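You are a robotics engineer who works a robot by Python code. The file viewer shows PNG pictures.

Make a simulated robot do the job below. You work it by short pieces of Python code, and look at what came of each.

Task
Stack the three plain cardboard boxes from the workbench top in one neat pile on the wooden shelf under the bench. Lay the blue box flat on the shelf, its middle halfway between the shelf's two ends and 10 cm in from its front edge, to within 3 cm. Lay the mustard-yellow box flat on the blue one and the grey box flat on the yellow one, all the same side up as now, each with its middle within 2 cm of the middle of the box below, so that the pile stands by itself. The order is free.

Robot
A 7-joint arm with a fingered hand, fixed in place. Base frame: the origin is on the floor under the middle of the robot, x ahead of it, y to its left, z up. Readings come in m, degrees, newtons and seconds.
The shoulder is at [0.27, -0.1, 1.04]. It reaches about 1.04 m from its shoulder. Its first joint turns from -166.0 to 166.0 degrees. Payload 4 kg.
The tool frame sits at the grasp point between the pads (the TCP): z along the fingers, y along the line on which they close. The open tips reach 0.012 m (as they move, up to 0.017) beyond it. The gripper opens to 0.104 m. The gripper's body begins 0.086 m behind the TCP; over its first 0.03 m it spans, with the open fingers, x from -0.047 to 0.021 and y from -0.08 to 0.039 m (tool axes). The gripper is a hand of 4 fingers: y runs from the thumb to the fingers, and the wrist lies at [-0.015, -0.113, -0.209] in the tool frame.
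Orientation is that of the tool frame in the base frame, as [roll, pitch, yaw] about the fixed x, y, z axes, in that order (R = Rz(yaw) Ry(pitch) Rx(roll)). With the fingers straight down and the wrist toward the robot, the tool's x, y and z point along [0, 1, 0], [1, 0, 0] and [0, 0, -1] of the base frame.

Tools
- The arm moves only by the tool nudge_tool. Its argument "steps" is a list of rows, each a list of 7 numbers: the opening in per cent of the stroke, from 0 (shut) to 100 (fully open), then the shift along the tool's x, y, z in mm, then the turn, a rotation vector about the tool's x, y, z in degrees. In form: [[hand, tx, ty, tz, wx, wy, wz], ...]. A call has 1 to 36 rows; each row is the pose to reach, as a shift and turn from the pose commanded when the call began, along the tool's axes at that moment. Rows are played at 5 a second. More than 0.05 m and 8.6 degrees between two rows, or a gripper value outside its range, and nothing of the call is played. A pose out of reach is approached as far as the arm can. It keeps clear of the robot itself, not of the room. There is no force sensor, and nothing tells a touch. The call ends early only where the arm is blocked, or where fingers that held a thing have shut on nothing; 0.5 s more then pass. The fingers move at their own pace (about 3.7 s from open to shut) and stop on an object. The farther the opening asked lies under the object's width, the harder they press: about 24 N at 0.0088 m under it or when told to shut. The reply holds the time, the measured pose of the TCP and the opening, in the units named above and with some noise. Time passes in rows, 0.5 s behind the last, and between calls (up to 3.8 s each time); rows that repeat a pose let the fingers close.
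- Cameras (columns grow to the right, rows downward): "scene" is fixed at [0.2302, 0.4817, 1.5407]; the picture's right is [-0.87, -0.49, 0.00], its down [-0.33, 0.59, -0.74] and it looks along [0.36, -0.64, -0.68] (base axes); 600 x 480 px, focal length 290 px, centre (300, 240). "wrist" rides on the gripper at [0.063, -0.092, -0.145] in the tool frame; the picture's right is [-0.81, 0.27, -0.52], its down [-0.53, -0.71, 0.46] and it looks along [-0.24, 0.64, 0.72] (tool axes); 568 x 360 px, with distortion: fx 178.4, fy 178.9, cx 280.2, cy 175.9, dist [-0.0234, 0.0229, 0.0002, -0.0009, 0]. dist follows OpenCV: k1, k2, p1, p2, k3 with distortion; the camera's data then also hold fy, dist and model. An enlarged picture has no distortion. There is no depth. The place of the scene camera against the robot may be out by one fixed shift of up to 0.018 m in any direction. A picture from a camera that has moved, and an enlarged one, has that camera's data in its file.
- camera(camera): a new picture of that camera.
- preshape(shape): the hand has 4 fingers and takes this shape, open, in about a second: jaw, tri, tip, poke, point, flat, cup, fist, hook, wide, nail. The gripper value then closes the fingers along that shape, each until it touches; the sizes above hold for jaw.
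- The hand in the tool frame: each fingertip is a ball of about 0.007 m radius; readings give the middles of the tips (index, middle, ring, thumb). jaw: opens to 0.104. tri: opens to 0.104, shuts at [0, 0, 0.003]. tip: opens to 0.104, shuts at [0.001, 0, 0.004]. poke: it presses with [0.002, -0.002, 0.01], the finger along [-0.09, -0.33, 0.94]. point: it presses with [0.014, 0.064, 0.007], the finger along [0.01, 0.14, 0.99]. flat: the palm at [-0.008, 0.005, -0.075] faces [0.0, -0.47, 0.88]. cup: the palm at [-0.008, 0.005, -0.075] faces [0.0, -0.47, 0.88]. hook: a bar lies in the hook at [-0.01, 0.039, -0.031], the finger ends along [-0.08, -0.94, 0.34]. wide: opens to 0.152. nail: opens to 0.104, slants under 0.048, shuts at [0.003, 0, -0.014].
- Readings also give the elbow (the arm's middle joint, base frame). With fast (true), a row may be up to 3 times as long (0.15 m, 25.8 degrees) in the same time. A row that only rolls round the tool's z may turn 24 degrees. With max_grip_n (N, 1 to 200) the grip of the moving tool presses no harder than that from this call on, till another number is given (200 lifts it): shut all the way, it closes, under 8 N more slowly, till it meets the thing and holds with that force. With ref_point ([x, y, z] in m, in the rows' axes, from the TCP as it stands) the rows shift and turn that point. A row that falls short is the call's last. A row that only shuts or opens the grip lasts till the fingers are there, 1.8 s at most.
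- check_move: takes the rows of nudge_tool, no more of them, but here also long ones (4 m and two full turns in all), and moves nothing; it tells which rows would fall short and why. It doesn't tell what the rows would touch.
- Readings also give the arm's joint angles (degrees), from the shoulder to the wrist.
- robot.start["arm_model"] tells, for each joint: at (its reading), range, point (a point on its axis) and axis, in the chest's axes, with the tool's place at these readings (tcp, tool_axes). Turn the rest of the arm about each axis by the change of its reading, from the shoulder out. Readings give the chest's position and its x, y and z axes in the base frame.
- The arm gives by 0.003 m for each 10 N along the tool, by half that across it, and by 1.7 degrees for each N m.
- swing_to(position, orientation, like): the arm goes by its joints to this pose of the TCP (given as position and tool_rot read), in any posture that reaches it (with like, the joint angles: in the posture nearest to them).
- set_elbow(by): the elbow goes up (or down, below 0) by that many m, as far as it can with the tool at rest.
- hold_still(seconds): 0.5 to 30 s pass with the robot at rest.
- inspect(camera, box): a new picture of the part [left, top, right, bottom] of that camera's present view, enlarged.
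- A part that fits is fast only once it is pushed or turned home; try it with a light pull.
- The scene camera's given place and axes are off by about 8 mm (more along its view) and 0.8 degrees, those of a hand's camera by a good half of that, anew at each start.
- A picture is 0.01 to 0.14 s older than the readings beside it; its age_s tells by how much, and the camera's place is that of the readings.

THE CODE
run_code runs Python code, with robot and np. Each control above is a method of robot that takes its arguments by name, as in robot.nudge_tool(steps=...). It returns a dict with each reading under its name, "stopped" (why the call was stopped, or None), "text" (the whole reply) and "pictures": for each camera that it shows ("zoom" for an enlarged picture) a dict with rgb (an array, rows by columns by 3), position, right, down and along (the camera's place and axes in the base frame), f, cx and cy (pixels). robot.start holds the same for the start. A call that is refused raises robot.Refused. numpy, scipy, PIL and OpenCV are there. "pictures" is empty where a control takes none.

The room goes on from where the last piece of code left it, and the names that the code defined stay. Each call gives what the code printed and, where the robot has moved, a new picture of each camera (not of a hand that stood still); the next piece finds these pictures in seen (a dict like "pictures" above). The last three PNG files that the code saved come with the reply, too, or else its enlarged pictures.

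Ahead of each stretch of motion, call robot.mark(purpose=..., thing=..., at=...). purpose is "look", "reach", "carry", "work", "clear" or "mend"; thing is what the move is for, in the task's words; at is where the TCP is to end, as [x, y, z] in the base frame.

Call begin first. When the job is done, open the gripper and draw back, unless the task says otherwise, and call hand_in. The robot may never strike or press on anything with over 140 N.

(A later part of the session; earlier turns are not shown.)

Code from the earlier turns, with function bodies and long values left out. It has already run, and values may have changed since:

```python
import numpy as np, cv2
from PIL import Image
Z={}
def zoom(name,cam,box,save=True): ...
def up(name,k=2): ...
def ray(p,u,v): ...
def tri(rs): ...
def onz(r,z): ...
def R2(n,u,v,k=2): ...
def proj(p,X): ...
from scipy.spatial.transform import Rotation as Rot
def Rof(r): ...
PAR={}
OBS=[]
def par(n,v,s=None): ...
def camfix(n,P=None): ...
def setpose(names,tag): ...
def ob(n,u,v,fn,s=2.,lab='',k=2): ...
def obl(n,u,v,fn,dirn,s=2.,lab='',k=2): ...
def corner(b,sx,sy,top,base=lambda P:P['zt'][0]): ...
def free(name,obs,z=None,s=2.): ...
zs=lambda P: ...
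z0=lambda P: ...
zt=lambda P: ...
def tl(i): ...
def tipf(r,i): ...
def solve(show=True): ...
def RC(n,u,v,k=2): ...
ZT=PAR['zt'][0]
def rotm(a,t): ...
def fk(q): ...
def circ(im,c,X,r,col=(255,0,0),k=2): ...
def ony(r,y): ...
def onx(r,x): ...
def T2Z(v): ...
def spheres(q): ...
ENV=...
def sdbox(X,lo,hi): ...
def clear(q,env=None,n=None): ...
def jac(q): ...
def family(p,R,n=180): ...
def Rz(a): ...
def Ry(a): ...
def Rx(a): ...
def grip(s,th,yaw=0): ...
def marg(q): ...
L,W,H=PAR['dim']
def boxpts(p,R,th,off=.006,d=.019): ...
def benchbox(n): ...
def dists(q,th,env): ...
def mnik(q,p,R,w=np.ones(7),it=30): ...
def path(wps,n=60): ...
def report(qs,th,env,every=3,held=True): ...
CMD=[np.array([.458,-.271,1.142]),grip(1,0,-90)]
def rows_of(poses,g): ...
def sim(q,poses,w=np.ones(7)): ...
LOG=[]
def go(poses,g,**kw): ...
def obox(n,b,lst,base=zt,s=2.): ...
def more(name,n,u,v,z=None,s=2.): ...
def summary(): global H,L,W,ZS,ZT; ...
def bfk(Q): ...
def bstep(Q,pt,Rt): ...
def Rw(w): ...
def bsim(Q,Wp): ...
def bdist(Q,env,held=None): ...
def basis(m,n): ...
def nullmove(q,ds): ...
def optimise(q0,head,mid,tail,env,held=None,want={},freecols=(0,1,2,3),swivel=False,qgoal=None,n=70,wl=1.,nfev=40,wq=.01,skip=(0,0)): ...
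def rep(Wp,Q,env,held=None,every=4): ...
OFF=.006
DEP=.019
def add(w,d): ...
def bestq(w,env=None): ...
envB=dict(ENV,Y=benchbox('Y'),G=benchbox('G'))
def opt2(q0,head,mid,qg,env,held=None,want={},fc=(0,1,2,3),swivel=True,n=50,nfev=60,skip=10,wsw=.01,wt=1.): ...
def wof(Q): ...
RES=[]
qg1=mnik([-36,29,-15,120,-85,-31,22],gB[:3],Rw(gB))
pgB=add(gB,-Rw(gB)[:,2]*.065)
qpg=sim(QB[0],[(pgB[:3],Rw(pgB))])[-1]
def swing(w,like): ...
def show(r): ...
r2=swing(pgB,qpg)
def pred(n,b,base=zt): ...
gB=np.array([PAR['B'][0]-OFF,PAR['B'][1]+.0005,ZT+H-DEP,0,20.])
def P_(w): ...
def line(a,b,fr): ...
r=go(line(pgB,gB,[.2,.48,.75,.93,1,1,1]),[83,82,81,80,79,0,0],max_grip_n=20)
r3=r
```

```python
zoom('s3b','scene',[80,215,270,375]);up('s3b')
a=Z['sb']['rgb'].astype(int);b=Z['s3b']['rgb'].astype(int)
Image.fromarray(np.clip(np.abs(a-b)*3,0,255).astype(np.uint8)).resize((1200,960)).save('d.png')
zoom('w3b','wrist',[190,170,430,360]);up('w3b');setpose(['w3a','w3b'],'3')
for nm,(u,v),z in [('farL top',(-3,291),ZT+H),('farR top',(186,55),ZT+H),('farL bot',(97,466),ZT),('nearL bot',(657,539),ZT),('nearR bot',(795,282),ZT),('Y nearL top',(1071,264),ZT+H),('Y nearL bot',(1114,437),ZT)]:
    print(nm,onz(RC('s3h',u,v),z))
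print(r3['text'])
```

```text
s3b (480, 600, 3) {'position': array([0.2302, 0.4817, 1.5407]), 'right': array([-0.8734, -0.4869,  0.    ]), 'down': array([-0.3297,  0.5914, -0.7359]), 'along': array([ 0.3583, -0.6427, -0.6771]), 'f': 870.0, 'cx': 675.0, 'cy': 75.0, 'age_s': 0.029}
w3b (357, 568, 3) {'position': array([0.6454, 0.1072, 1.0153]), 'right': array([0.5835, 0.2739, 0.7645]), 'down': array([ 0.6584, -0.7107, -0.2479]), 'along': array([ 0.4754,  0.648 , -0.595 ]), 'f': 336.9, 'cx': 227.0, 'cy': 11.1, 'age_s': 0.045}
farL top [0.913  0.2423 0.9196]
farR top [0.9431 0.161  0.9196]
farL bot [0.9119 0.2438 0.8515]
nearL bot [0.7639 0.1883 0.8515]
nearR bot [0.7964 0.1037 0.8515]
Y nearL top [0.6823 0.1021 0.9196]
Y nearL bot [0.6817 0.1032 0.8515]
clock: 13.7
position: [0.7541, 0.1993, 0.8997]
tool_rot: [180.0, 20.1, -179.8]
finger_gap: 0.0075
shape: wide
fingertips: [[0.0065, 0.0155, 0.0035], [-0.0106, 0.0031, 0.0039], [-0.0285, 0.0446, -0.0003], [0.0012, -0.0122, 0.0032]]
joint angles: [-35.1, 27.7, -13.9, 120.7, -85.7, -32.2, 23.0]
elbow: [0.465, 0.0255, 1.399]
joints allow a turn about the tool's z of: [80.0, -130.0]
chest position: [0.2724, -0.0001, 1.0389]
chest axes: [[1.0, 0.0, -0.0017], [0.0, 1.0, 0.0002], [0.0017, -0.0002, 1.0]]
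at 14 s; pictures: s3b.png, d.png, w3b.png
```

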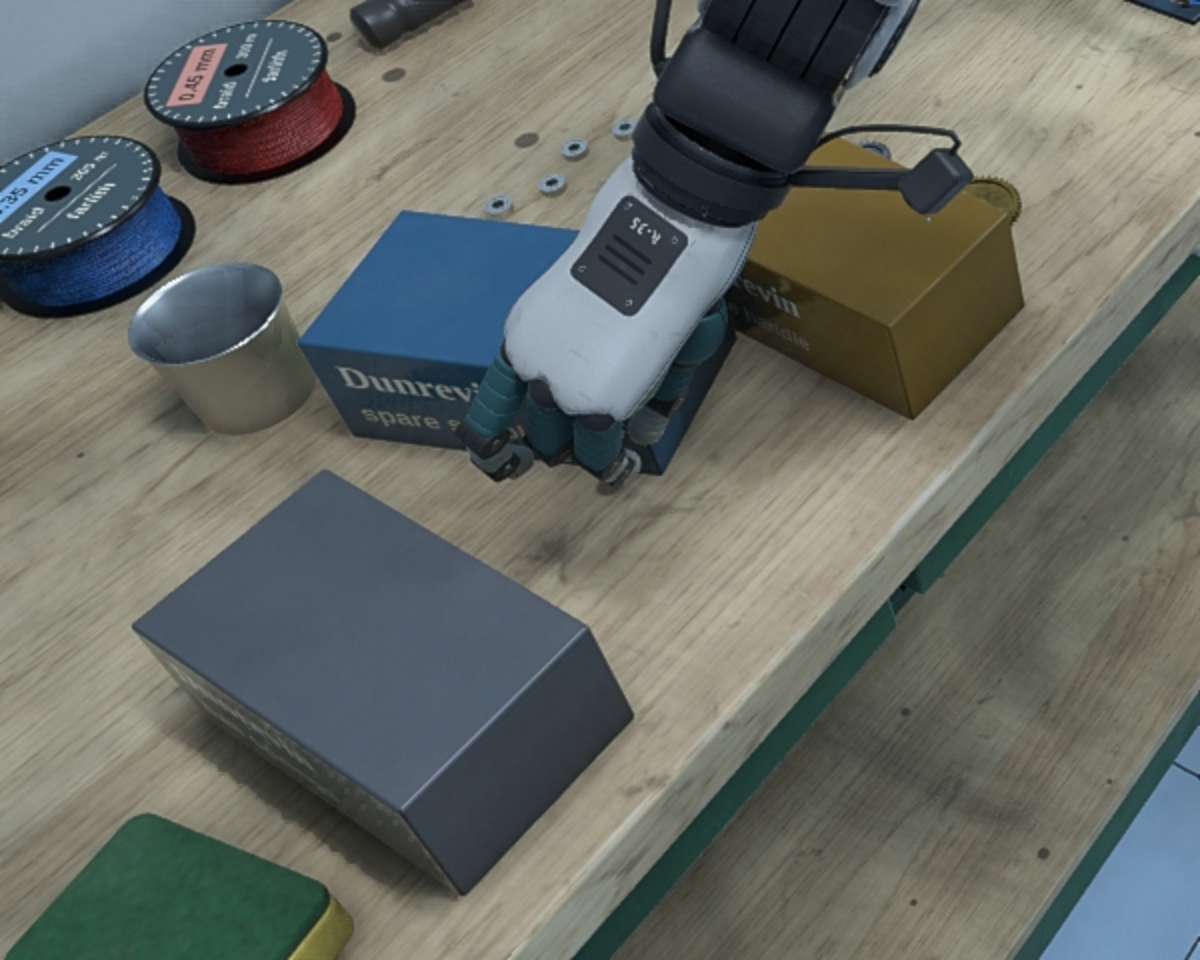

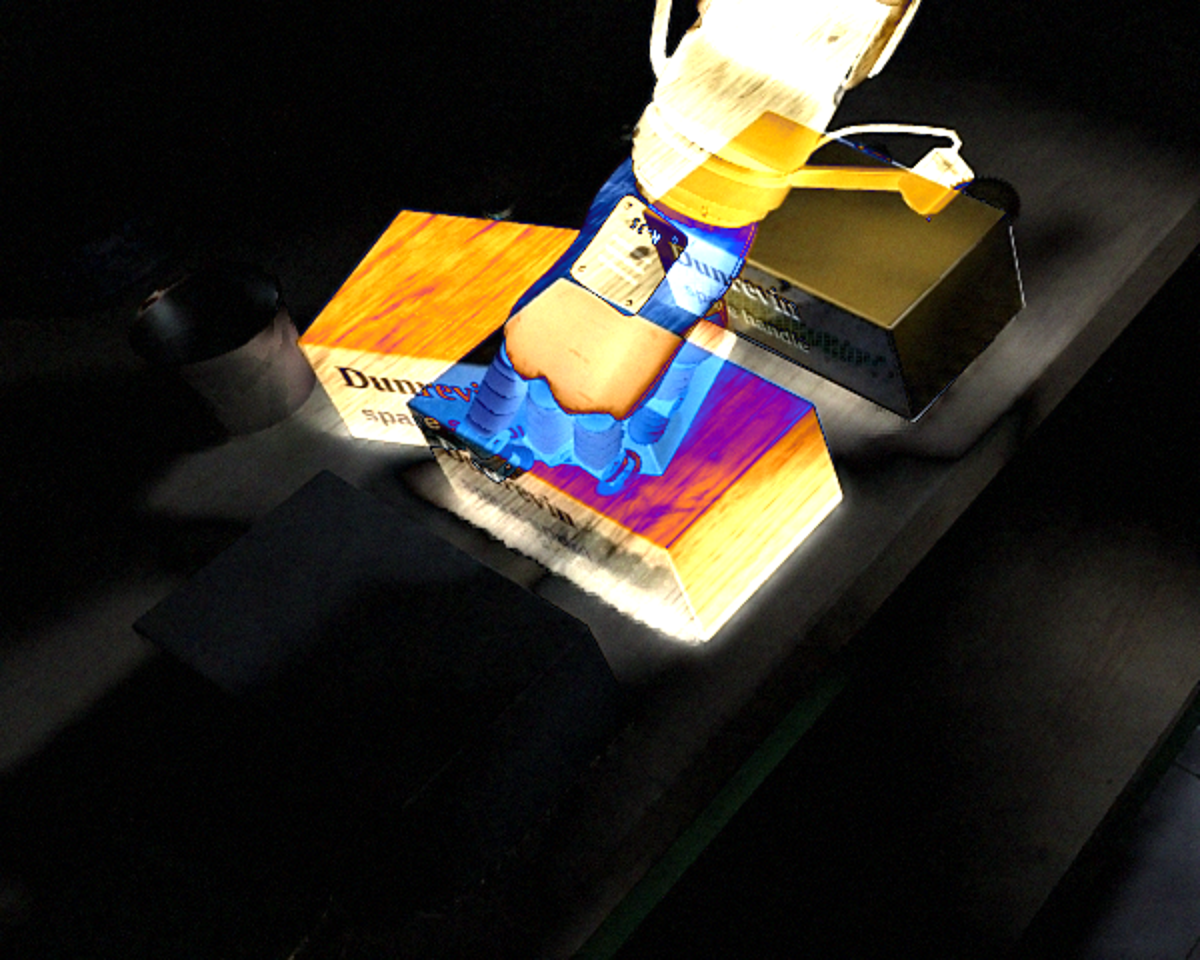

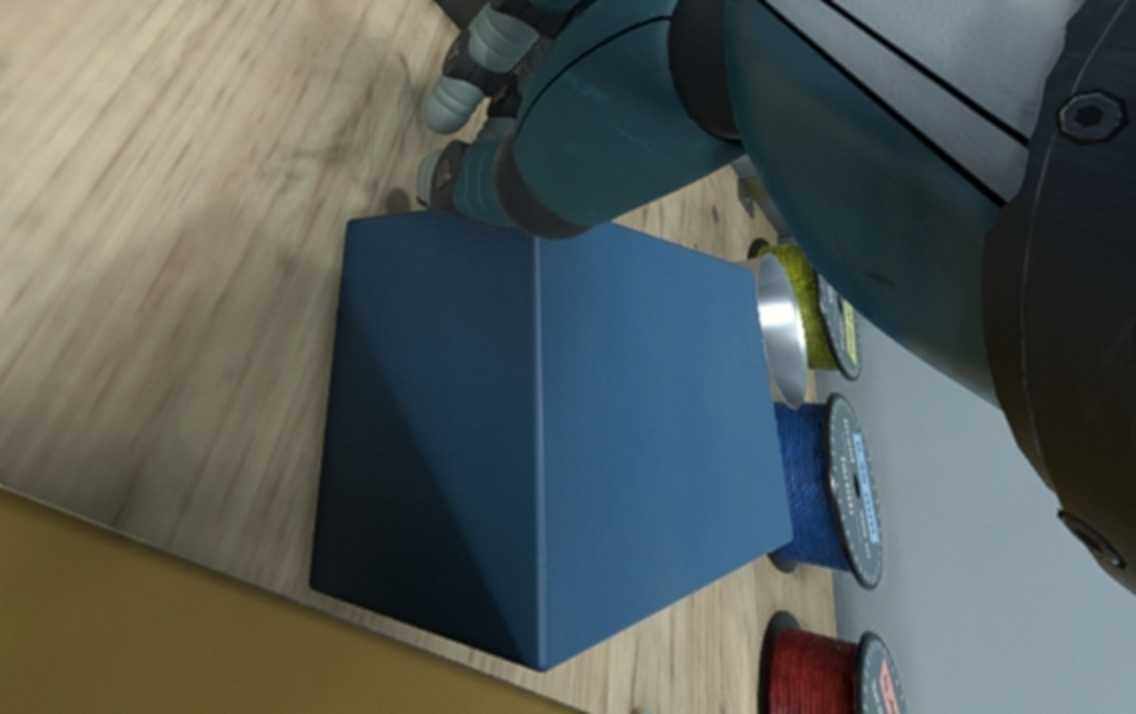

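```python
par('B2',[.854,.174,.36]);par('Y2',[.76,.058,0])
obox('s3h','B2',[(1,1,1,-3,291),(1,-1,1,186,54),(1,1,0,97,467),(-1,1,0,657,539),(-1,-1,0,796,282)])
obox('w3b','B2',[(-1,1,0,347,220),(-1,-1,0,309,587),(-1,-1,1,542,673),(1,-1,1,793,540),(1,1,1,751,267)],s=3)
obox('w3a','G',[(-1,-1,0,450,114),(-1,-1,1,574,33)]);ob('w3a',88,30,tl(4),lab='t4')
obox('s3b','Y2',[(-1,1,1,892,326),(-1,1,0,913,418),(-1,-1,0,1025,302)]);obox('w3a','Y2',[(-1,1,1,195,645),(-1,1,0,75,597)],s=4)
sd=solve();print(PAR['B2'],PAR['Y2'],sd['B2'],sd['Y2'],PAR['zt'],PAR['dim'],PAR['e_3']);ZS=PAR['zs'][0];ZT=PAR['zt'][0];L,W,H=PAR['dim']
_grip=grip
def grip(s,th,yaw=0,_g=_grip): return _g(-1,th,yaw)   # from here on: thumb on the left, fingers on the right
G0=grip(1,0);DEP=.009;OFF=-.004;TGT=np.array([.802,.118])
def place(lev,th,yaw): return np.array([*(np.r_[TGT,ZS+H*(lev+1)-DEP]-OFF*Rz(yaw)[:,0]),yaw,th])
for yaw in (0,20,30,45,60,90):
  for lev,th in [(0,0),(1,15),(1,22),(2,15),(2,22),(2,30),(2,38)]:
        w=add(place(lev,th,yaw),[0,0,.01]);F=np.array([q for q in family(w[:3],Rw(w),360) if q[1]>0])
        if not len(F): print(yaw,lev,th,'none');continue
        D=bdist(F,ENV)[0];d=D.min(1);i=int((d-1e-6*np.abs(F[:,4])).argmax());ok=F[d>.008,0]
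        print(yaw,lev,th,d[i].round(3),list(ENV)[D[i].argmin()],F[i].round(0),(ok.min().round(),ok.max().round()) if len(ok) else None)
```

```text
cost 181.3839577697633 146
  res w3a t4 [88. 30.] [81.7901 70.2472]
[0.8536 0.174  0.3618] [ 0.7601  0.0579 -0.0057] [0.0011 0.0009 0.0041] [0.0011 0.0015 0.017 ] [0.8514] [0.1581 0.0888 0.0681] [ 0.0005 -0.0005 -0.0002 -0.0007 -0.0011 -0.0008]
0 0 0 none
0 1 15 0.008 plat [-63. 113. -50.  60.  35.  42. 132.] None
0 1 22 0.022 drawer [-62. 110. -42.  63.  16.  35. 150.] (np.float64(-64.0), np.float64(-56.0))
0 2 15 -0.026 drawer [-72. 113. -62.  73.  58.  47. 115.] None
0 2 22 -0.016 drawer [-72. 109. -54.  75.  44.  37. 127.] None
0 2 30 0.006 drawer [-70. 105. -44.  77.  16.  27. 154.] None
0 2 38 0.03 drawer [ -66.  102.  -35.   78.  -22.   26. -168.] (np.float64(-68.0), np.float64(-56.0))
20 0 0 0.024 drawer [-51. 118. -42.  42.  16.  43. 120.] (np.float64(-51.0), np.float64(-48.0))
20 1 15 0.021 drawer [-64. 109. -42.  71.  19.  20. 127.] (np.float64(-66.0), np.float64(-56.0))
20 1 22 0.036 drawer [-62. 107. -35.  74. -19.  15. 165.] (np.float64(-66.0), np.float64(-55.0))
20 2 15 -0.017 drawer [-73. 107. -53.  82.  57.  25.  95.] None
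20 2 22 -0.001 drawer [-67. 100. -39.  85.  -1.  11. 147.] None
20 2 30 0.024 drawer [ -69.  101.  -38.   88.  -50.    8. -158.] (np.float64(-71.0), np.float64(-56.0))
20 2 38 0.045 drawer [-63.  99. -29.  89.  87. -22.  64.] (np.float64(-70.0), np.float64(-53.0))
30 0 0 0.029 plat [-54. 116. -40.  50.  11.  33. 115.] (np.float64(-56.0), np.float64(-50.0))
30 1 15 0.027 drawer [-64. 107. -39.  76.   8.  10. 129.] (np.float64(-66.0), np.float64(-56.0))
30 1 22 0.041 drawer [ -61.  106.  -33.   78.  -70.   10. -154.] (np.float64(-66.0), np.float64(-54.0))
30 2 15 -0.014 drawer [-64.  98. -38.  86.  -0.   7. 131.] None
30 2 22 0.005 drawer [-69. 101. -41.  89.  14.   0. 126.] None
30 2 30 0.03 drawer [-68. 101. -37.  91.  58. -11.  87.] (np.float64(-71.0), np.float64(-55.0))
30 2 38 0.045 drawer [-65. 100. -31.  92.  58. -24.  88.] (np.float64(-69.0), np.float64(-52.0))
45 0 0 0.034 plat [-55. 114. -36.  58.  -5.  19. 116.] (np.float64(-59.0), np.float64(-51.0))
45 1 15 0.033 drawer [-63. 106. -37.  81.  38.  -5.  85.] (np.float64(-66.0), np.float64(-55.0))
45 1 22 0.043 plat [-61. 106. -34.  83.  39. -16.  86.] (np.float64(-66.0), np.float64(-53.0))
45 2 15 -0.008 drawer [-66.  99. -40.  92.   1.  -7. 120.] None
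45 2 22 0.011 drawer [-70. 103. -43.  94.   0. -15. 132.] (np.float64(-71.0), np.float64(-58.0))
45 2 30 0.034 drawer [-66. 102. -37.  96.  25. -25. 108.] (np.float64(-69.0), np.float64(-55.0))
45 2 38 0.045 drawer [-63. 102. -33.  96.  32. -36. 104.] (np.float64(-68.0), np.float64(-52.0))
60 0 0 0.035 top [-55. 112. -34.  64. -47.   7. 145.] (np.float64(-60.0), np.float64(-51.0))
60 1 15 0.036 plat [-62. 107. -38.  85.  11. -19. 100.] (np.float64(-66.0), np.float64(-55.0))
60 1 22 0.042 top [-60. 107. -35.  86.  17. -28.  97.] (np.float64(-64.0), np.float64(-53.0))
60 2 15 -0.005 drawer [-64. 100. -40.  95.   1. -22. 108.] None
60 2 22 0.01 drawer [-68. 105. -44.  97.   0. -30. 120.] (np.float64(-69.0), np.float64(-58.0))
60 2 30 0.03 drawer [-65. 104. -40.  98.  10. -39. 113.] (np.float64(-68.0), np.float64(-55.0))
60 2 38 0.046 drawer [-61. 105. -36.  98.  16. -49. 109.] (np.float64(-67.0), np.float64(-53.0))
90 0 0 0.035 plat [-55. 113. -36.  72.   8. -21.  67.] (np.float64(-59.0), np.float64(-51.0))
90 1 15 0.028 drawer [-59. 111. -43.  86.  -6. -44.  94.] (np.float64(-62.0), np.float64(-54.0))
90 1 22 0.032 drawer [-57. 112. -42.  86.  -5. -51.  96.] (np.float64(-60.0), np.float64(-53.0))
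90 2 15 -0.014 drawer [-61. 103. -44.  97. -11. -48.  96.] None
90 2 22 -0.004 drawer [-66. 112. -52.  97.  -8. -57. 112.] None
90 2 30 0.008 drawer [-62. 113. -50.  96.  -5. -65. 111.] None
90 2 38 0.015 plat [-59. 115. -49.  94.  -2. -72. 112.] (np.float64(-59.0), np.float64(-54.0))
at 14 s; pictures: none, as the robot has not moved
```

```python
OBS[:]=[o for o in OBS if not(o[0]=='w3a' and o[4]=='t4')];sd=solve();ZS=PAR['zs'][0];ZT=PAR['zt'][0];L,W,H=PAR['dim'];print(PAR['B2'],ZT,H)
YAW=50
def pickw(n,th):
    x,y,a=PAR[n];a=np.degrees(a);return np.array([*(np.array([x,y,ZT+H-DEP])-OFF*Rz(a)[:,0]),a,th])
def bestq(w,env=None,ref5=0):
    F=np.array([q for q in family(w[:3],Rw(w),720) if q[1]>0]);D=bdist(F,env or ENV)[0].min(1)-1e-6*np.abs(F[:,4]-ref5);return F[int(D.argmax())]
th=0;gB=pickw('B2',0);pB=place(0,0,YAW);preB=add(pB,[0,0,.03])
qm=bestq(add(pB,[0,0,.012]));qpre=mnik(qm,*P_(preB));qe=mnik(qm,*P_(pB));print(qpre,qe,clear(qpre),clear(qe))
envB=dict(ENV,Y=benchbox('Y2'),G=benchbox('G'))
F=np.array([q for q in family(*P_(gB),36) if 0<q[1]<75]);print(F.round(0))
qg1=F[np.abs(F-[-40,55,0,85,0,10,100]).sum(1).argmin()]
RES=[]
for ya,yy in [(0,.1),(-25,.1),(25,.15)]:
    C,Wp,Q=opt2(qg1,[gB,add(gB,[0,0,.03]),add(gB,[0,0,.08])],[[.76,.17,1.04,15,th],[.55,yy+.03,1.04,ya*.7,th],[.51,yy,.9,ya,th],[.52,yy,.74,ya,th],[.56,yy,.56,ya*.5+15,th]],qpre,envB,(th,OFF,DEP),dict(Y=.03,G=.03,head=.07),skip=10)
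    RES.append((C,Wp,Q));rep(wof(Q),Q,envB,(th,OFF,DEP),4)
```

```text
cost 30.713610838285554 145
  res s3h B2111 [ -3. 291.] [-0.6898  2.1388]
[0.8536 0.1741 0.3622] 0.8513849371299522 0.06809482261445746
Traceback (most recent call last):
  File "code32", line 9, in <module>
    qm=bestq(add(pB,[0,0,.012]));qpre=mnik(qm,*P_(preB));qe=mnik(qm,*P_(pB));print(qpre,qe,clear(qpre),clear(qe))
                                                                                           ~~~~~^^^^^^
  File "code13", line 31, in clear
    for k,(lo,hi) in (env or ENV).items():
          ^^^^^^^
ValueError: too many values to unpack (expected 2)
at 14 s; pictures: none, as the robot has not moved
```

```python
def clear(q,env=None):
    env=env or ENV;D=bdist(np.array([q],float),env)[0][0];return {k:round(float(v),3) for k,v in zip(env,D) if v<.07}
print(qpre,qe,clear(qpre),clear(qe))
envB=dict(ENV,Y=benchbox('Y2'),G=benchbox('G'))
F=np.array([q for q in family(*P_(gB),36) if 0<q[1]<75]);print(F.round(0))
qg1=F[np.abs(F-[-40,55,0,85,0,10,100]).sum(1).argmin()]
RES=[]
for ya,yy in [(0,.1),(-25,.1),(25,.15)]:
    C,Wp,Q=opt2(qg1,[gB,add(gB,[0,0,.03]),add(gB,[0,0,.08])],[[.76,.17,1.04,15,th],[.55,yy+.03,1.04,ya*.7,th],[.51,yy,.9,ya,th],[.52,yy,.74,ya,th],[.56,yy,.56,ya*.5+15,th]],qpre,envB,(th,OFF,DEP),dict(Y=.03,G=.03,head=.07),skip=10)
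    RES.append((C,Wp,Q));rep(wof(Q),Q,envB,(th,OFF,DEP),4)
```

```text
79.   99.  142.]
 [  -2.   61.   62.   82.  101.  -99.  -38.]
 [   1.   67.   71.   82.  -86.  106.  143.]
 [   1.   67.   71.   82.   94. -106.  -37.]
 [   3.   73.   79.   82.  -93.  113.  143.]
 [   3.   73.   79.   82.   87. -113.  -37.]
 [ -73.   72.  -78.   82.   34.   67.   74.]
 [ -73.   72.  -78.   82. -146.  -67. -106.]
 [ -71.   66.  -69.   82.   24.   64.   81.]
 [ -71.   66.  -69.   82. -156.  -64.  -99.]
 [ -68.   60.  -60.   82.   13.   62.   88.]
 [ -64.   55.  -50.   82.    2.   61.   96.]
 [ -58.   51.  -39.   82.   -9.   61.  104.]]
cost 0.3747 length 1.342
max tilt 2.5235811526999523
0 [0.857 0.176 0.91 ] [21.  0.  0.] [-45.  46. -16.  82. -27.  65. 117.] [0.51 0.13 1.31] arm 0.062 Y | hand 0.000 top
4 [0.855 0.175 0.946] [20.  0.  0.] [-45.  43. -16.  81. -27.  68. 115.] [0.5  0.12 1.32] arm 0.092 Y | hand 0.002 Y
8 [0.839 0.168 0.981] [19.  0.  0.] [-46.  39. -16.  83. -27.  71. 115.] [0.48 0.11 1.34] arm 0.093 head | hand 0.002 Y
12 [0.795 0.152 1.02 ] [14. -0. -0.] [-49.  32. -18.  88. -26.  75. 119.] [0.45 0.09 1.38] arm 0.082 head | hand 0.042 Y
16 [0.727 0.126 1.055] [ 6. -0. -0.] [-53.  24. -19.  97. -25.  80. 126.] [0.4  0.05 1.41] arm 0.072 head | hand 0.077 Y
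20 [0.652 0.097 1.064] [-3. -0. -0.] [-56.  15. -19. 108. -23.  83. 137.] [0.36 0.02 1.44] arm 0.084 head | hand 0.085 Y
24 [0.586 0.069 1.034] [-12.  -0.   0.] [-59.  11. -19. 119. -19.  81. 148.] [ 0.34 -0.01  1.45] arm 0.099 head | hand 0.057 Y
28 [0.538 0.046 0.98 ] [-19.   0.   0.] [-59.  11. -20. 129. -15.  73. 157.] [ 0.34 -0.01  1.45] arm 0.097 head | hand 0.057 Y
32 [0.516 0.03  0.918] [-26.   0.  -0.] [-58.  17. -20. 135. -12.  63. 161.] [0.36 0.03 1.44] arm 0.077 head | hand 0.042 top
36 [0.509 0.018 0.846] [-29.  -0.   0.] [-56.  27. -19. 139.  -9.  50. 162.] [0.41 0.08 1.4 ] arm 0.061 head | hand 0.044 plat
40 [0.497 0.001 0.75 ] [-25.  -0.   0.] [-54.  42. -17. 141.  -8.  32. 162.] [0.46 0.15 1.33] arm 0.047 top | hand 0.060 plat
44 [ 0.476 -0.02   0.628] [-15.   0.  -0.] [-58.  64. -16. 139. -11.  11. 163.] [0.49 0.23 1.19] arm 0.057 top | hand 0.044 col
48 [ 0.488 -0.032  0.507] [ 0.  0. -0.] [-66.  86. -18. 128. -13.  -1. 162.] [0.45 0.28 1.03] arm 0.059 mast | hand 0.065 col
52 [ 0.567 -0.003  0.439] [12.  0.  2.] [-66.  94. -22. 114. -14.   1. 153.] [0.46 0.28 0.98] arm 0.061 mast | hand 0.136 col
56 [0.651 0.034 0.395] [23.  1.  2.] [-63.  99. -26.  99. -13.   4. 143.] [0.47 0.26 0.94] arm 0.061 plat | hand 0.087 shelf
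60 [0.728 0.072 0.363] [35.  1.  2.] [-60. 104. -30.  84. -13.   8. 132.] [0.49 0.24 0.9 ] arm 0.039 top | hand 0.054 shelf
64 [0.791 0.111 0.341] [47.  0.  0.] [-57. 109. -34.  69. -12.  12. 121.] [0.5  0.22 0.87] arm 0.028 top | hand 0.033 shelf
65 [0.805 0.121 0.337] [50. -0. -0.] [-56. 110. -35.  65. -12.  13. 118.] [0.5  0.21 0.86] arm 0.028 top | hand 0.030 shelf
min arm {'top': 0.028, 'drawer': 0.031, 'plat': 0.043, 'mast': 0.052, 'Y': 0.053} hand {'top': 0.0, 'drawer': 0.041, 'shelf': 0.03, 'plat': 0.04, 'col': 0.044, 'cup': 0.015, 'Y': -0.001, 'G': 0.045}
cost 0.3747 length 1.342
max tilt 2.5230059119900843
0 [0.857 0.176 0.91 ] [21.  0.  0.] [-45.  46. -16.  82. -27.  65. 117.] [0.51 0.13 1.31] arm 0.062 Y | hand 0.000 top
4 [0.855 0.175 0.946] [20.  0.  0.] [-45.  43. -16.  81. -27.  68. 115.] [0.5  0.12 1.32] arm 0.092 Y | hand 0.002 Y
8 [0.838 0.168 0.981] [19.  0.  0.] [-46.  39. -16.  83. -27.  71. 115.] [0.48 0.11 1.34] arm 0.093 head | hand 0.002 Y
12 [0.795 0.152 1.02 ] [14. -0. -0.] [-49.  32. -18.  88. -26.  75. 119.] [0.45 0.09 1.38] arm 0.082 head | hand 0.042 Y
16 [0.727 0.126 1.055] [ 6. -0. -0.] [-53.  24. -19.  97. -25.  80. 126.] [0.4  0.05 1.41] arm 0.072 head | hand 0.077 Y
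20 [0.652 0.097 1.064] [-3. -0. -0.] [-56.  15. -19. 108. -23.  83. 137.] [0.36 0.02 1.44] arm 0.084 head | hand 0.085 Y
24 [0.586 0.069 1.034] [-12.  -0.   0.] [-59.  11. -19. 119. -19.  81. 148.] [ 0.34 -0.01  1.45] arm 0.099 head | hand 0.057 Y
28 [0.538 0.046 0.98 ] [-20.   0.   0.] [-59.  11. -20. 129. -15.  73. 157.] [ 0.34 -0.01  1.45] arm 0.097 head | hand 0.057 Y
32 [0.516 0.03  0.918] [-26.   0.  -0.] [-58.  17. -20. 135. -12.  63. 161.] [0.36 0.03 1.44] arm 0.077 head | hand 0.042 top
36 [0.509 0.018 0.846] [-29.  -0.   0.] [-56.  27. -19. 139.  -9.  50. 162.] [0.41 0.08 1.4 ] arm 0.061 head | hand 0.044 plat
40 [0.497 0.001 0.75 ] [-25.  -0.   0.] [-54.  42. -17. 141.  -8.  32. 162.] [0.46 0.15 1.33] arm 0.047 top | hand 0.060 plat
44 [ 0.476 -0.02   0.628] [-15.   0.  -0.] [-58.  64. -16. 139. -11.  11. 163.] [0.49 0.23 1.19] arm 0.057 top | hand 0.044 col
48 [ 0.488 -0.032  0.508] [ 0.  0. -0.] [-66.  86. -18. 128. -13.  -1. 162.] [0.45 0.28 1.03] arm 0.059 mast | hand 0.065 col
52 [ 0.567 -0.003  0.439] [12.  0.  2.] [-66.  94. -22. 114. -14.   1. 153.] [0.46 0.28 0.98] arm 0.061 mast | hand 0.136 col
56 [0.651 0.034 0.395] [23.  1.  2.] [-63.  99. -26.  99. -13.   4. 143.] [0.47 0.26 0.94] arm 0.061 plat | hand 0.087 shelf
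60 [0.728 0.072 0.363] [35.  1.  2.] [-60. 104. -30.  84. -13.   8. 132.] [0.49 0.24 0.9 ] arm 0.039 top | hand 0.054 shelf
64 [0.791 0.111 0.341] [47.  0.  0.] [-57. 109. -34.  69. -12.  12. 121.] [0.5  0.22 0.87] arm 0.028 top | hand 0.033 shelf
65 [0.805 0.121 0.337] [50. -0. -0.] [-56. 110. -35.  65. -12.  13. 118.] [0.5  0.21 0.86] arm 0.028 top | hand 0.030 shelf
min arm {'top': 0.028, 'drawer': 0.031, 'plat': 0.043, 'mast': 0.052, 'Y': 0.053} hand {'top': 0.0, 'drawer': 0.041, 'shelf': 0.03, 'plat': 0.04, 'col': 0.044, 'cup': 0.015, 'Y': -0.001, 'G': 0.045}
cost 0.3747 length 1.342
max tilt 2.520937641885854
0 [0.857 0.176 0.91 ] [21.  0.  0.] [-45.  46. -16.  82. -27.  65. 117.] [0.51 0.13 1.31] arm 0.062 Y | hand 0.000 top
4 [0.855 0.175 0.946] [20.  0.  0.] [-45.  43. -16.  81. -27.  68. 115.] [0.5  0.12 1.32] arm 0.092 Y | hand 0.002 Y
8 [0.838 0.168 0.981] [19.  0.  0.] [-46.  39. -16.  83. -27.  71. 115.] [0.48 0.11 1.34] arm 0.093 head | hand 0.002 Y
12 [0.795 0.152 1.02 ] [14. -0. -0.] [-49.  32. -18.  88. -26.  75. 119.] [0.45 0.09 1.38] arm 0.082 head | hand 0.042 Y
16 [0.726 0.126 1.055] [ 6. -0. -0.] [-53.  24. -19.  97. -25.  80. 127.] [0.4  0.05 1.41] arm 0.072 head | hand 0.077 Y
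20 [0.652 0.097 1.064] [-3. -0. -0.] [-56.  15. -19. 108. -23.  83. 137.] [0.36 0.02 1.44] arm 0.084 head | hand 0.085 Y
24 [0.586 0.069 1.034] [-12.  -0.   0.] [-59.  11. -19. 119. -19.  81. 149.] [ 0.34 -0.01  1.45] arm 0.099 head | hand 0.057 Y
28 [0.538 0.046 0.98 ] [-20.   0.   0.] [-59.  11. -20. 129. -15.  73. 157.] [ 0.34 -0.01  1.45] arm 0.097 head | hand 0.057 Y
32 [0.516 0.03  0.918] [-26.   0.  -0.] [-58.  17. -20. 135. -11.  63. 161.] [0.36 0.03 1.44] arm 0.077 head | hand 0.042 top
36 [0.509 0.018 0.846] [-29.  -0.   0.] [-56.  27. -19. 139.  -9.  50. 162.] [0.41 0.08 1.4 ] arm 0.061 head | hand 0.044 plat
40 [0.497 0.001 0.75 ] [-25.  -0.   0.] [-54.  42. -17. 141.  -8.  32. 162.] [0.46 0.15 1.33] arm 0.047 top | hand 0.060 plat
44 [ 0.476 -0.02   0.628] [-15.   0.  -0.] [-58.  64. -16. 139. -11.  11. 163.] [0.49 0.23 1.19] arm 0.058 top | hand 0.044 col
48 [ 0.488 -0.032  0.507] [ 0.  0. -0.] [-66.  86. -18. 128. -13.  -1. 162.] [0.45 0.28 1.03] arm 0.059 mast | hand 0.065 col
52 [ 0.567 -0.003  0.439] [12.  0.  2.] [-66.  94. -22. 114. -14.   1. 153.] [0.46 0.28 0.98] arm 0.061 mast | hand 0.136 col
56 [0.651 0.034 0.395] [23.  1.  2.] [-63.  99. -26.  99. -13.   4. 143.] [0.47 0.26 0.94] arm 0.061 plat | hand 0.087 shelf
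60 [0.728 0.072 0.363] [35.  1.  2.] [-60. 104. -30.  84. -13.   8. 132.] [0.49 0.24 0.9 ] arm 0.039 top | hand 0.054 shelf
64 [0.791 0.111 0.341] [47.  0.  0.] [-57. 109. -34.  69. -12.  12. 121.] [0.5  0.22 0.87] arm 0.028 top | hand 0.033 shelf
65 [0.805 0.121 0.337] [50. -0. -0.] [-56. 110. -35.  65. -12.  13. 118.] [0.5  0.21 0.86] arm 0.028 top | hand 0.030 shelf
min arm {'top': 0.028, 'drawer': 0.031, 'plat': 0.043, 'mast': 0.052, 'Y': 0.053} hand {'top': 0.0, 'drawer': 0.041, 'shelf': 0.03, 'plat': 0.04, 'col': 0.044, 'cup': 0.015, 'Y': -0.001, 'G': 0.045}
at 14 s; pictures: none, as the robot has not moved
```

```python
CB,WB,QB=RES[0]
pgB=add(gB,[0,0,.05]);qpg=mnik(QB[0],*P_(pgB))
qn=np.array(r3['joint angles'])
back=[(CMD[0]+np.array(d),CMD[1]) for d in [[-.005,0,.004],[-.012,0,.018],[-.017,0,.042],[-.019,0,.066],[-.02,0,.085],[-.02,0,.095]]]
ql=sim(qn,back)[-1]
x,y,a=PAR['B2'];envB2=dict(envB,B=([-L/2,-W/2,ZT],[L/2,W/2,ZT+H],np.array([x,y,0]),np.degrees(a)))
Qs=ql+(qpg-ql)*np.linspace(0,1,13)[:,None];rep(wof(Qs),Qs,envB2,None,1)
```

```text
0 [0.734 0.2   0.996] [180. -20.  -0.] [ -39.   16.  -17.  120. -107.  -32.   47.] [ 0.4  -0.01  1.44] arm 0.106 head | hand 0.068 G
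1 [0.778 0.204 1.001] [166. -21.  -2.] [ -40.   19.  -17.  116. -100.  -24.   52.] [0.41 0.   1.43] arm 0.103 head | hand 0.071 B
2 [0.818 0.204 1.007] [153. -21.  -5.] [-40.  21. -17. 113. -94. -15.  58.] [0.42 0.01 1.42] arm 0.100 head | hand 0.072 B
3 [0.851 0.201 1.012] [139. -19.  -8.] [-41.  23. -17. 110. -87.  -7.  64.] [0.43 0.02 1.42] arm 0.099 head | hand 0.074 B
4 [0.878 0.195 1.014] [125. -17. -10.] [-41.  25. -17. 106. -80.   2.  69.] [0.44 0.03 1.41] arm 0.098 head | hand 0.074 B
5 [0.898 0.187 1.015] [111. -13. -12.] [-42.  27. -17. 103. -74.  10.  75.] [0.45 0.04 1.4 ] arm 0.098 head | hand 0.073 B
6 [0.912 0.179 1.013] [ 97.  -9. -13.] [-42.  29. -17. 100. -67.  19.  80.] [0.46 0.05 1.39] arm 0.098 head | hand 0.070 B
7 [0.918 0.172 1.009] [ 83.  -5. -12.] [-43.  32. -16.  96. -60.  27.  86.] [0.47 0.06 1.38] arm 0.100 head | hand 0.066 B
8 [0.918 0.166 1.001] [ 70.  -2. -11.] [-43.  34. -16.  93. -54.  36.  91.] [0.47 0.07 1.37] arm 0.099 head | hand 0.061 B
9 [0.911 0.163 0.992] [57.  0. -8.] [-44.  36. -16.  90. -47.  44.  97.] [0.48 0.08 1.36] arm 0.098 head | hand 0.054 B
10 [0.898 0.163 0.982] [44.  2. -5.] [-44.  38. -16.  87. -41.  52. 103.] [0.49 0.09 1.35] arm 0.098 head | hand 0.047 B
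11 [0.88  0.167 0.971] [32.  2. -3.] [-45.  40. -16.  83. -34.  61. 108.] [0.49 0.1  1.34] arm 0.097 head | hand 0.039 B
12 [0.857 0.176 0.96 ] [21. -0.  0.] [-45.  42. -16.  80. -27.  69. 114.] [0.5  0.11 1.33] arm 0.094 B | hand 0.033 B
min arm {} hand {'Y': 0.036, 'G': 0.058, 'B': 0.033}
at 14 s; pictures: none, as the robot has not moved
```

```python
robot.mark(purpose='mend',thing='blue box',at=[float(x) for x in gB[:3]])
r=go(back,[20,35,50,60,68,68],max_grip_n=200)
r=robot.preshape(shape='jaw');show(r)
r4=swing(pgB,qpg)
zoom('w4a','wrist',[150,110,400,330]);up('w4a');setpose(['w4a'],'4')
zoom('s4h','scene',[105,215,225,311]);up('s4h')
pred('w4a','B2')
for i in range(4): print(proj(camfix('s4h'),tipf(r4,i)(0))*2)
```

```text
clock: 15.7
position: [0.7355, 0.1992, 0.9956]
tool_rot: [179.8, 20.0, 180.0]
finger_gap: 0.1005
shape: wide
fingertips: [[0.0063, 0.0577, 0.0031], [-0.0121, 0.0579, 0.0036], [-0.0276, 0.0577, -0.0004], [0.0001, -0.0593, 0.0017]]
joint angles: [-38.7, 16.2, -16.2, 119.6, -107.1, -31.9, 47.0]
elbow: [0.3997, -0.0118, 1.4372]
joints allow a turn about the tool's z of: [30.0, -120.0]
 stopped: None
clock: 16.6
position: [0.7356, 0.1991, 0.9954]
tool_rot: [179.8, 20.1, -179.9]
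finger_gap: 0.0984
shape: jaw
fingertips: [[0.0063, 0.0577, 0.0031], [-0.0118, 0.0589, 0.0038], [-0.0291, 0.0584, 0.0001], [0.0008, -0.0595, 0.0008]]
joint angles: [-38.7, 16.2, -16.2, 119.6, -107.0, -31.9, 46.9]
elbow: [0.3997, -0.0118, 1.4372]
 stopped: None
clock: 19.5
position: [0.8568, 0.1761, 0.9597]
tool_rot: [179.8, 0.0, 20.6]
finger_gap: 0.0984
shape: jaw
fingertips: [[0.0063, 0.0577, 0.0031], [-0.011, 0.0584, 0.0041], [-0.0291, 0.0584, 0.0001], [0.0008, -0.0595, 0.0008]]
joint angles: [-45.6, 42.2, -16.6, 80.0, -27.0, 69.4, 113.8]
elbow: [0.4995, 0.1135, 1.3299]
 stopped: None
like [-45.   42.4 -16.   79.9 -27.3  69.3 113.8] cmd [0.8573 0.1755 0.9605]
w4a (357, 568, 3) {'position': array([0.8834, 0.2848, 1.1055]), 'right': array([-0.6617, -0.5415,  0.5185]), 'down': array([-0.7497,  0.4795, -0.4561]), 'along': array([-0.0016, -0.6905, -0.7233]), 'f': 289.0, 'cx': 292.0, 'cy': 107.2, 'age_s': 0.048}
s4h (480, 600, 3) {'position': array([0.2302, 0.4817, 1.5407]), 'right': array([-0.8734, -0.4869,  0.    ]), 'down': array([-0.3297,  0.5914, -0.7359]), 'along': array([ 0.3583, -0.6427, -0.6771]), 'f': 1450.0, 'cx': 975.0, 'cy': 125.0, 'age_s': 0.032}
B2 -1 -1 [(0, array([630., 393.])), (1, array([718., 356.]))]
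B2 -1 1 [(0, array([588., 580.])), (1, array([691., 577.]))]
B2 1 -1 [(0, array([361., 241.])), (1, array([406., 164.]))]
B2 1 1 [(0, array([237., 421.])), (1, array([261., 371.]))]
[570.8139 251.8166]
[629.0378 258.9055]
[683.8258 255.1979]
[364.7097 547.9856]
at 20 s; pictures: scene, wrist, w4a.png, s4h.png
```

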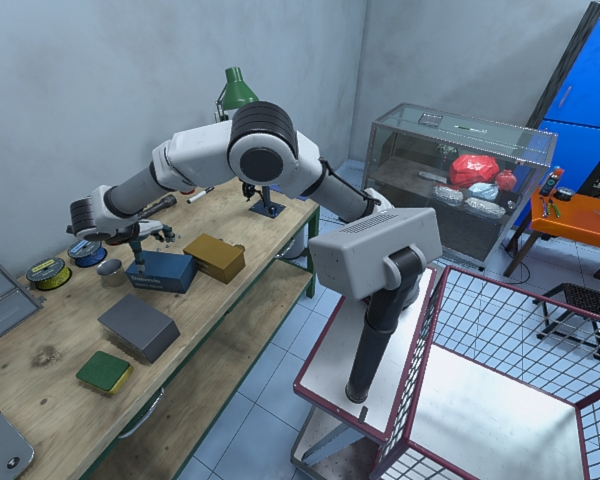

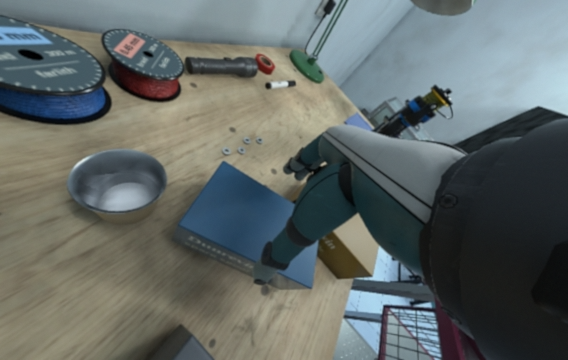

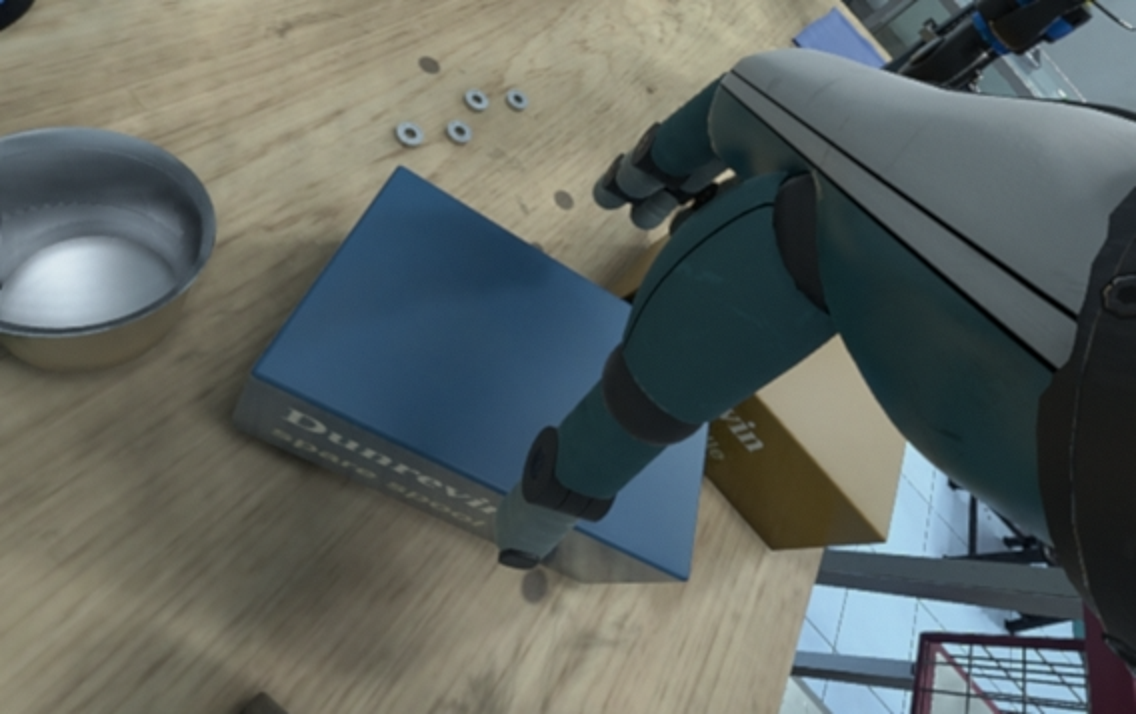

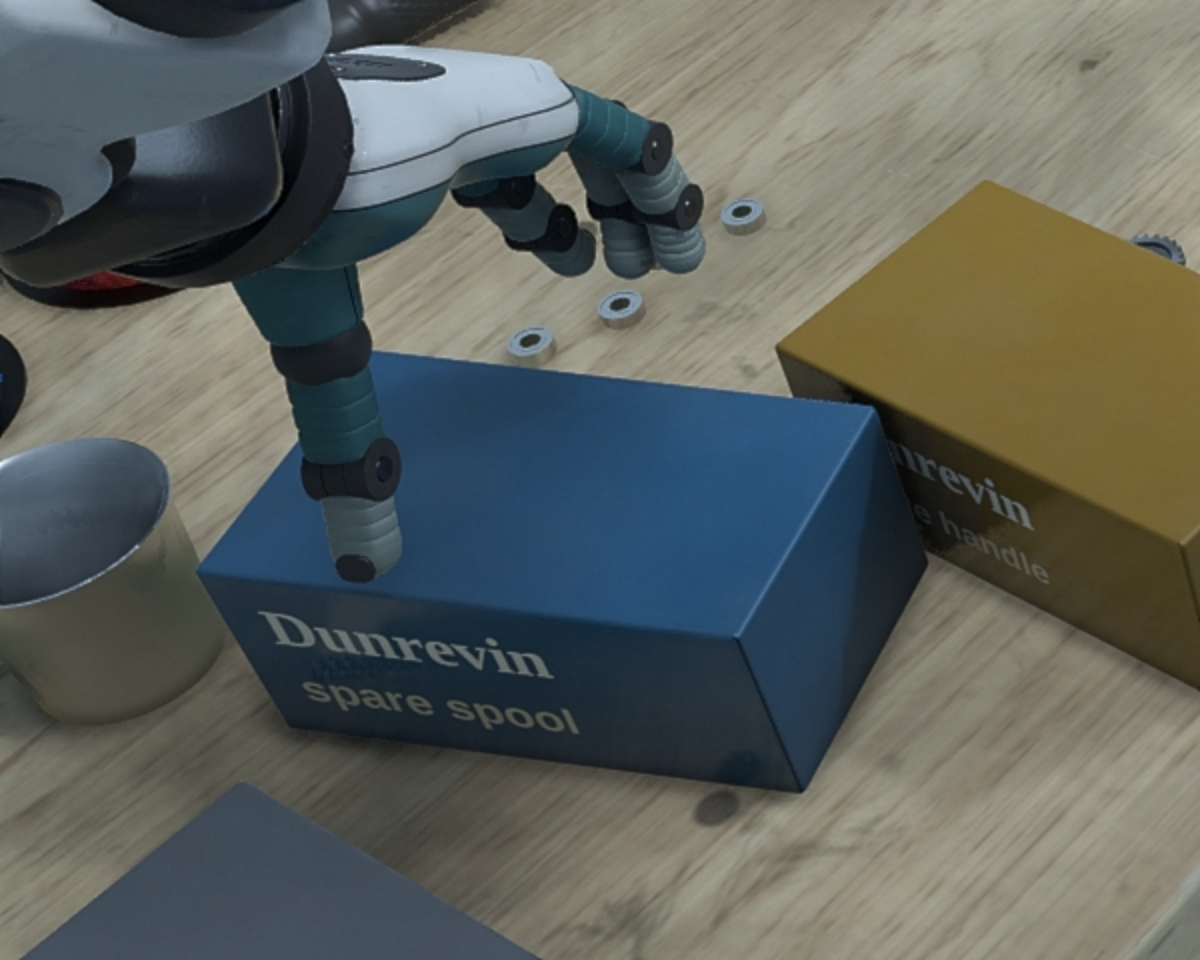

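```python
OBS[:]=[o for o in OBS if not(o[0]=='s3h' and o[4]=='B2111')]
obox('w4a','B2',[(-1,1,0,583,584),(-1,1,1,689,581),(1,-1,1,400,164),(1,1,0,232,422),(1,1,1,252,374)])
obox('s4h','B2',[(1,1,1,196,571),(-1,1,1,736,639),(-1,-1,1,874,404),(1,1,0,289,728),(-1,1,0,804,794),(-1,-1,0,929,559)])
obox('s4h','Y2',[(1,1,1,775,347),(1,-1,1,985,178),(-1,1,1,1183,542)]);obox('w4a','Y2',[(-1,1,1,886,542),(-1,1,0,772,551)])
more('bear1','w4a',517,98);more('bear2','w4a',476,98);more('bear3','w4a',459,131)
ob('s4h',365,551,tipf(r4,3),s=5,lab='thumb');ob('s4h',571,252,tipf(r4,0),s=5,lab='idx');ob('s4h',629,253,tipf(r4,1),s=5,lab='mid');ob('s4h',679,249,tipf(r4,2),s=5,lab='ring')
sd=solve();summary();print(PAR['B2'],PAR['Y2'])
OFF=-.006;gB=pickw('B2',0);print(gB)
r5=go(line(pgB,gB,[.25,.55,.8,.95,1,1,1]),[100,100,100,100,100,100,88])
zoom('w5a','wrist',[150,110,400,330]);up('w5a');setpose(['w5a'],'5')
zoom('s5h','scene',[105,215,225,311]);up('s5h')
```

```text
cost 36.20905732619707 167
  res sg  [619. 745.] [0.3351 2.0746]
s_p [0.0018 0.0068 0.0151] [0.0016 0.0012 0.0013]
s_r [ 0.0065  0.0029 -0.0035] [0.0012 0.0019 0.0012]
w_p [-0.0038  0.0018 -0.0004] [0.0007 0.0006 0.0007]
w_r [0.0074 0.0135 0.0075] [0.0018 0.0017 0.0018]
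dim [0.1582 0.0889 0.0681] [0.0003 0.0002 0.0002]
zt [0.8511] [0.0007]
zs [0.2471] [0.0018]
Y [ 0.7595  0.0595 -0.0005] [0.0005 0.0004 0.0024]
B [ 0.7598  0.1997 -0.0006] [0.0005 0.0005 0.0025]
G [ 0.7601  0.3298 -0.0024] [0.0006 0.0006 0.0025]
shc [ 0.7051 -0.5345] [0.0026 0.0025]
shl [0.7071 0.7728] [0.0029 0.004 ]
dr1 [0.7037 0.1078 0.6908] [0.001  0.0008 0.0015]
dr2 [0.704  0.1309 0.6908] [0.0009 0.0007 0.0014]
e_0 [ 0.0002  0.0002  0.0004  0.0009 -0.0007  0.0004] [0.0007 0.0007 0.0006 0.0015 0.0015 0.0014]
e_1 [-0.0012  0.0004 -0.0001  0.0001 -0.0002 -0.0006] [0.0008 0.0006 0.0006 0.0014 0.0014 0.0015]
e_2 [ 0.0001  0.     -0.0001  0.0005 -0.0007 -0.0002] [0.0006 0.0006 0.0006 0.0016 0.0018 0.0017]
e_3 [ 0.0004 -0.0007 -0.0001 -0.0008  0.0002  0.0001] [0.0006 0.0007 0.0006 0.002  0.0018 0.0017]
e_4 [-0.0003 -0.0007 -0.0002 -0.0005  0.0001 -0.0001] [0.0008 0.0009 0.0006 0.0019 0.0018 0.0017]
target [0.8061 0.1191]
[0.8539 0.1747 0.3632] [ 0.7603  0.0576 -0.0095]
[ 0.8595  0.1768  0.9102 20.8117  0.    ]
clock: 21.8
position: [0.86, 0.1769, 0.9093]
tool_rot: [179.8, -0.1, 20.8]
finger_gap: 0.0938
shape: jaw
fingertips: [[0.0061, 0.054, 0.004], [-0.0112, 0.0532, 0.0028], [-0.0275, 0.0507, 0.0004], [-0.0004, -0.0501, 0.0048]]
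joint angles: [-45.7, 46.0, -16.8, 81.5, -27.0, 65.1, 116.3]
elbow: [0.5118, 0.1323, 1.3074]
joints allow a turn about the tool's z of: [90.0, -290.0]
 stopped: None
w5a (357, 568, 3) {'position': array([0.8852, 0.284 , 1.0554]), 'right': array([-0.6612, -0.5424,  0.5183]), 'down': array([-0.7503,  0.4773, -0.4575]), 'along': array([ 0.0008, -0.6914, -0.7225]), 'f': 289.0, 'cx': 292.0, 'cy': 107.2, 'age_s': 0.052}
s5h (480, 600, 3) {'position': array([0.2302, 0.4817, 1.5407]), 'right': array([-0.8734, -0.4869,  0.    ]), 'down': array([-0.3297,  0.5914, -0.7359]), 'along': array([ 0.3583, -0.6427, -0.6771]), 'f': 1450.0, 'cx': 975.0, 'cy': 125.0, 'age_s': 0.036}
at 22 s; pictures: scene, wrist, w5a.png, s5h.png
```

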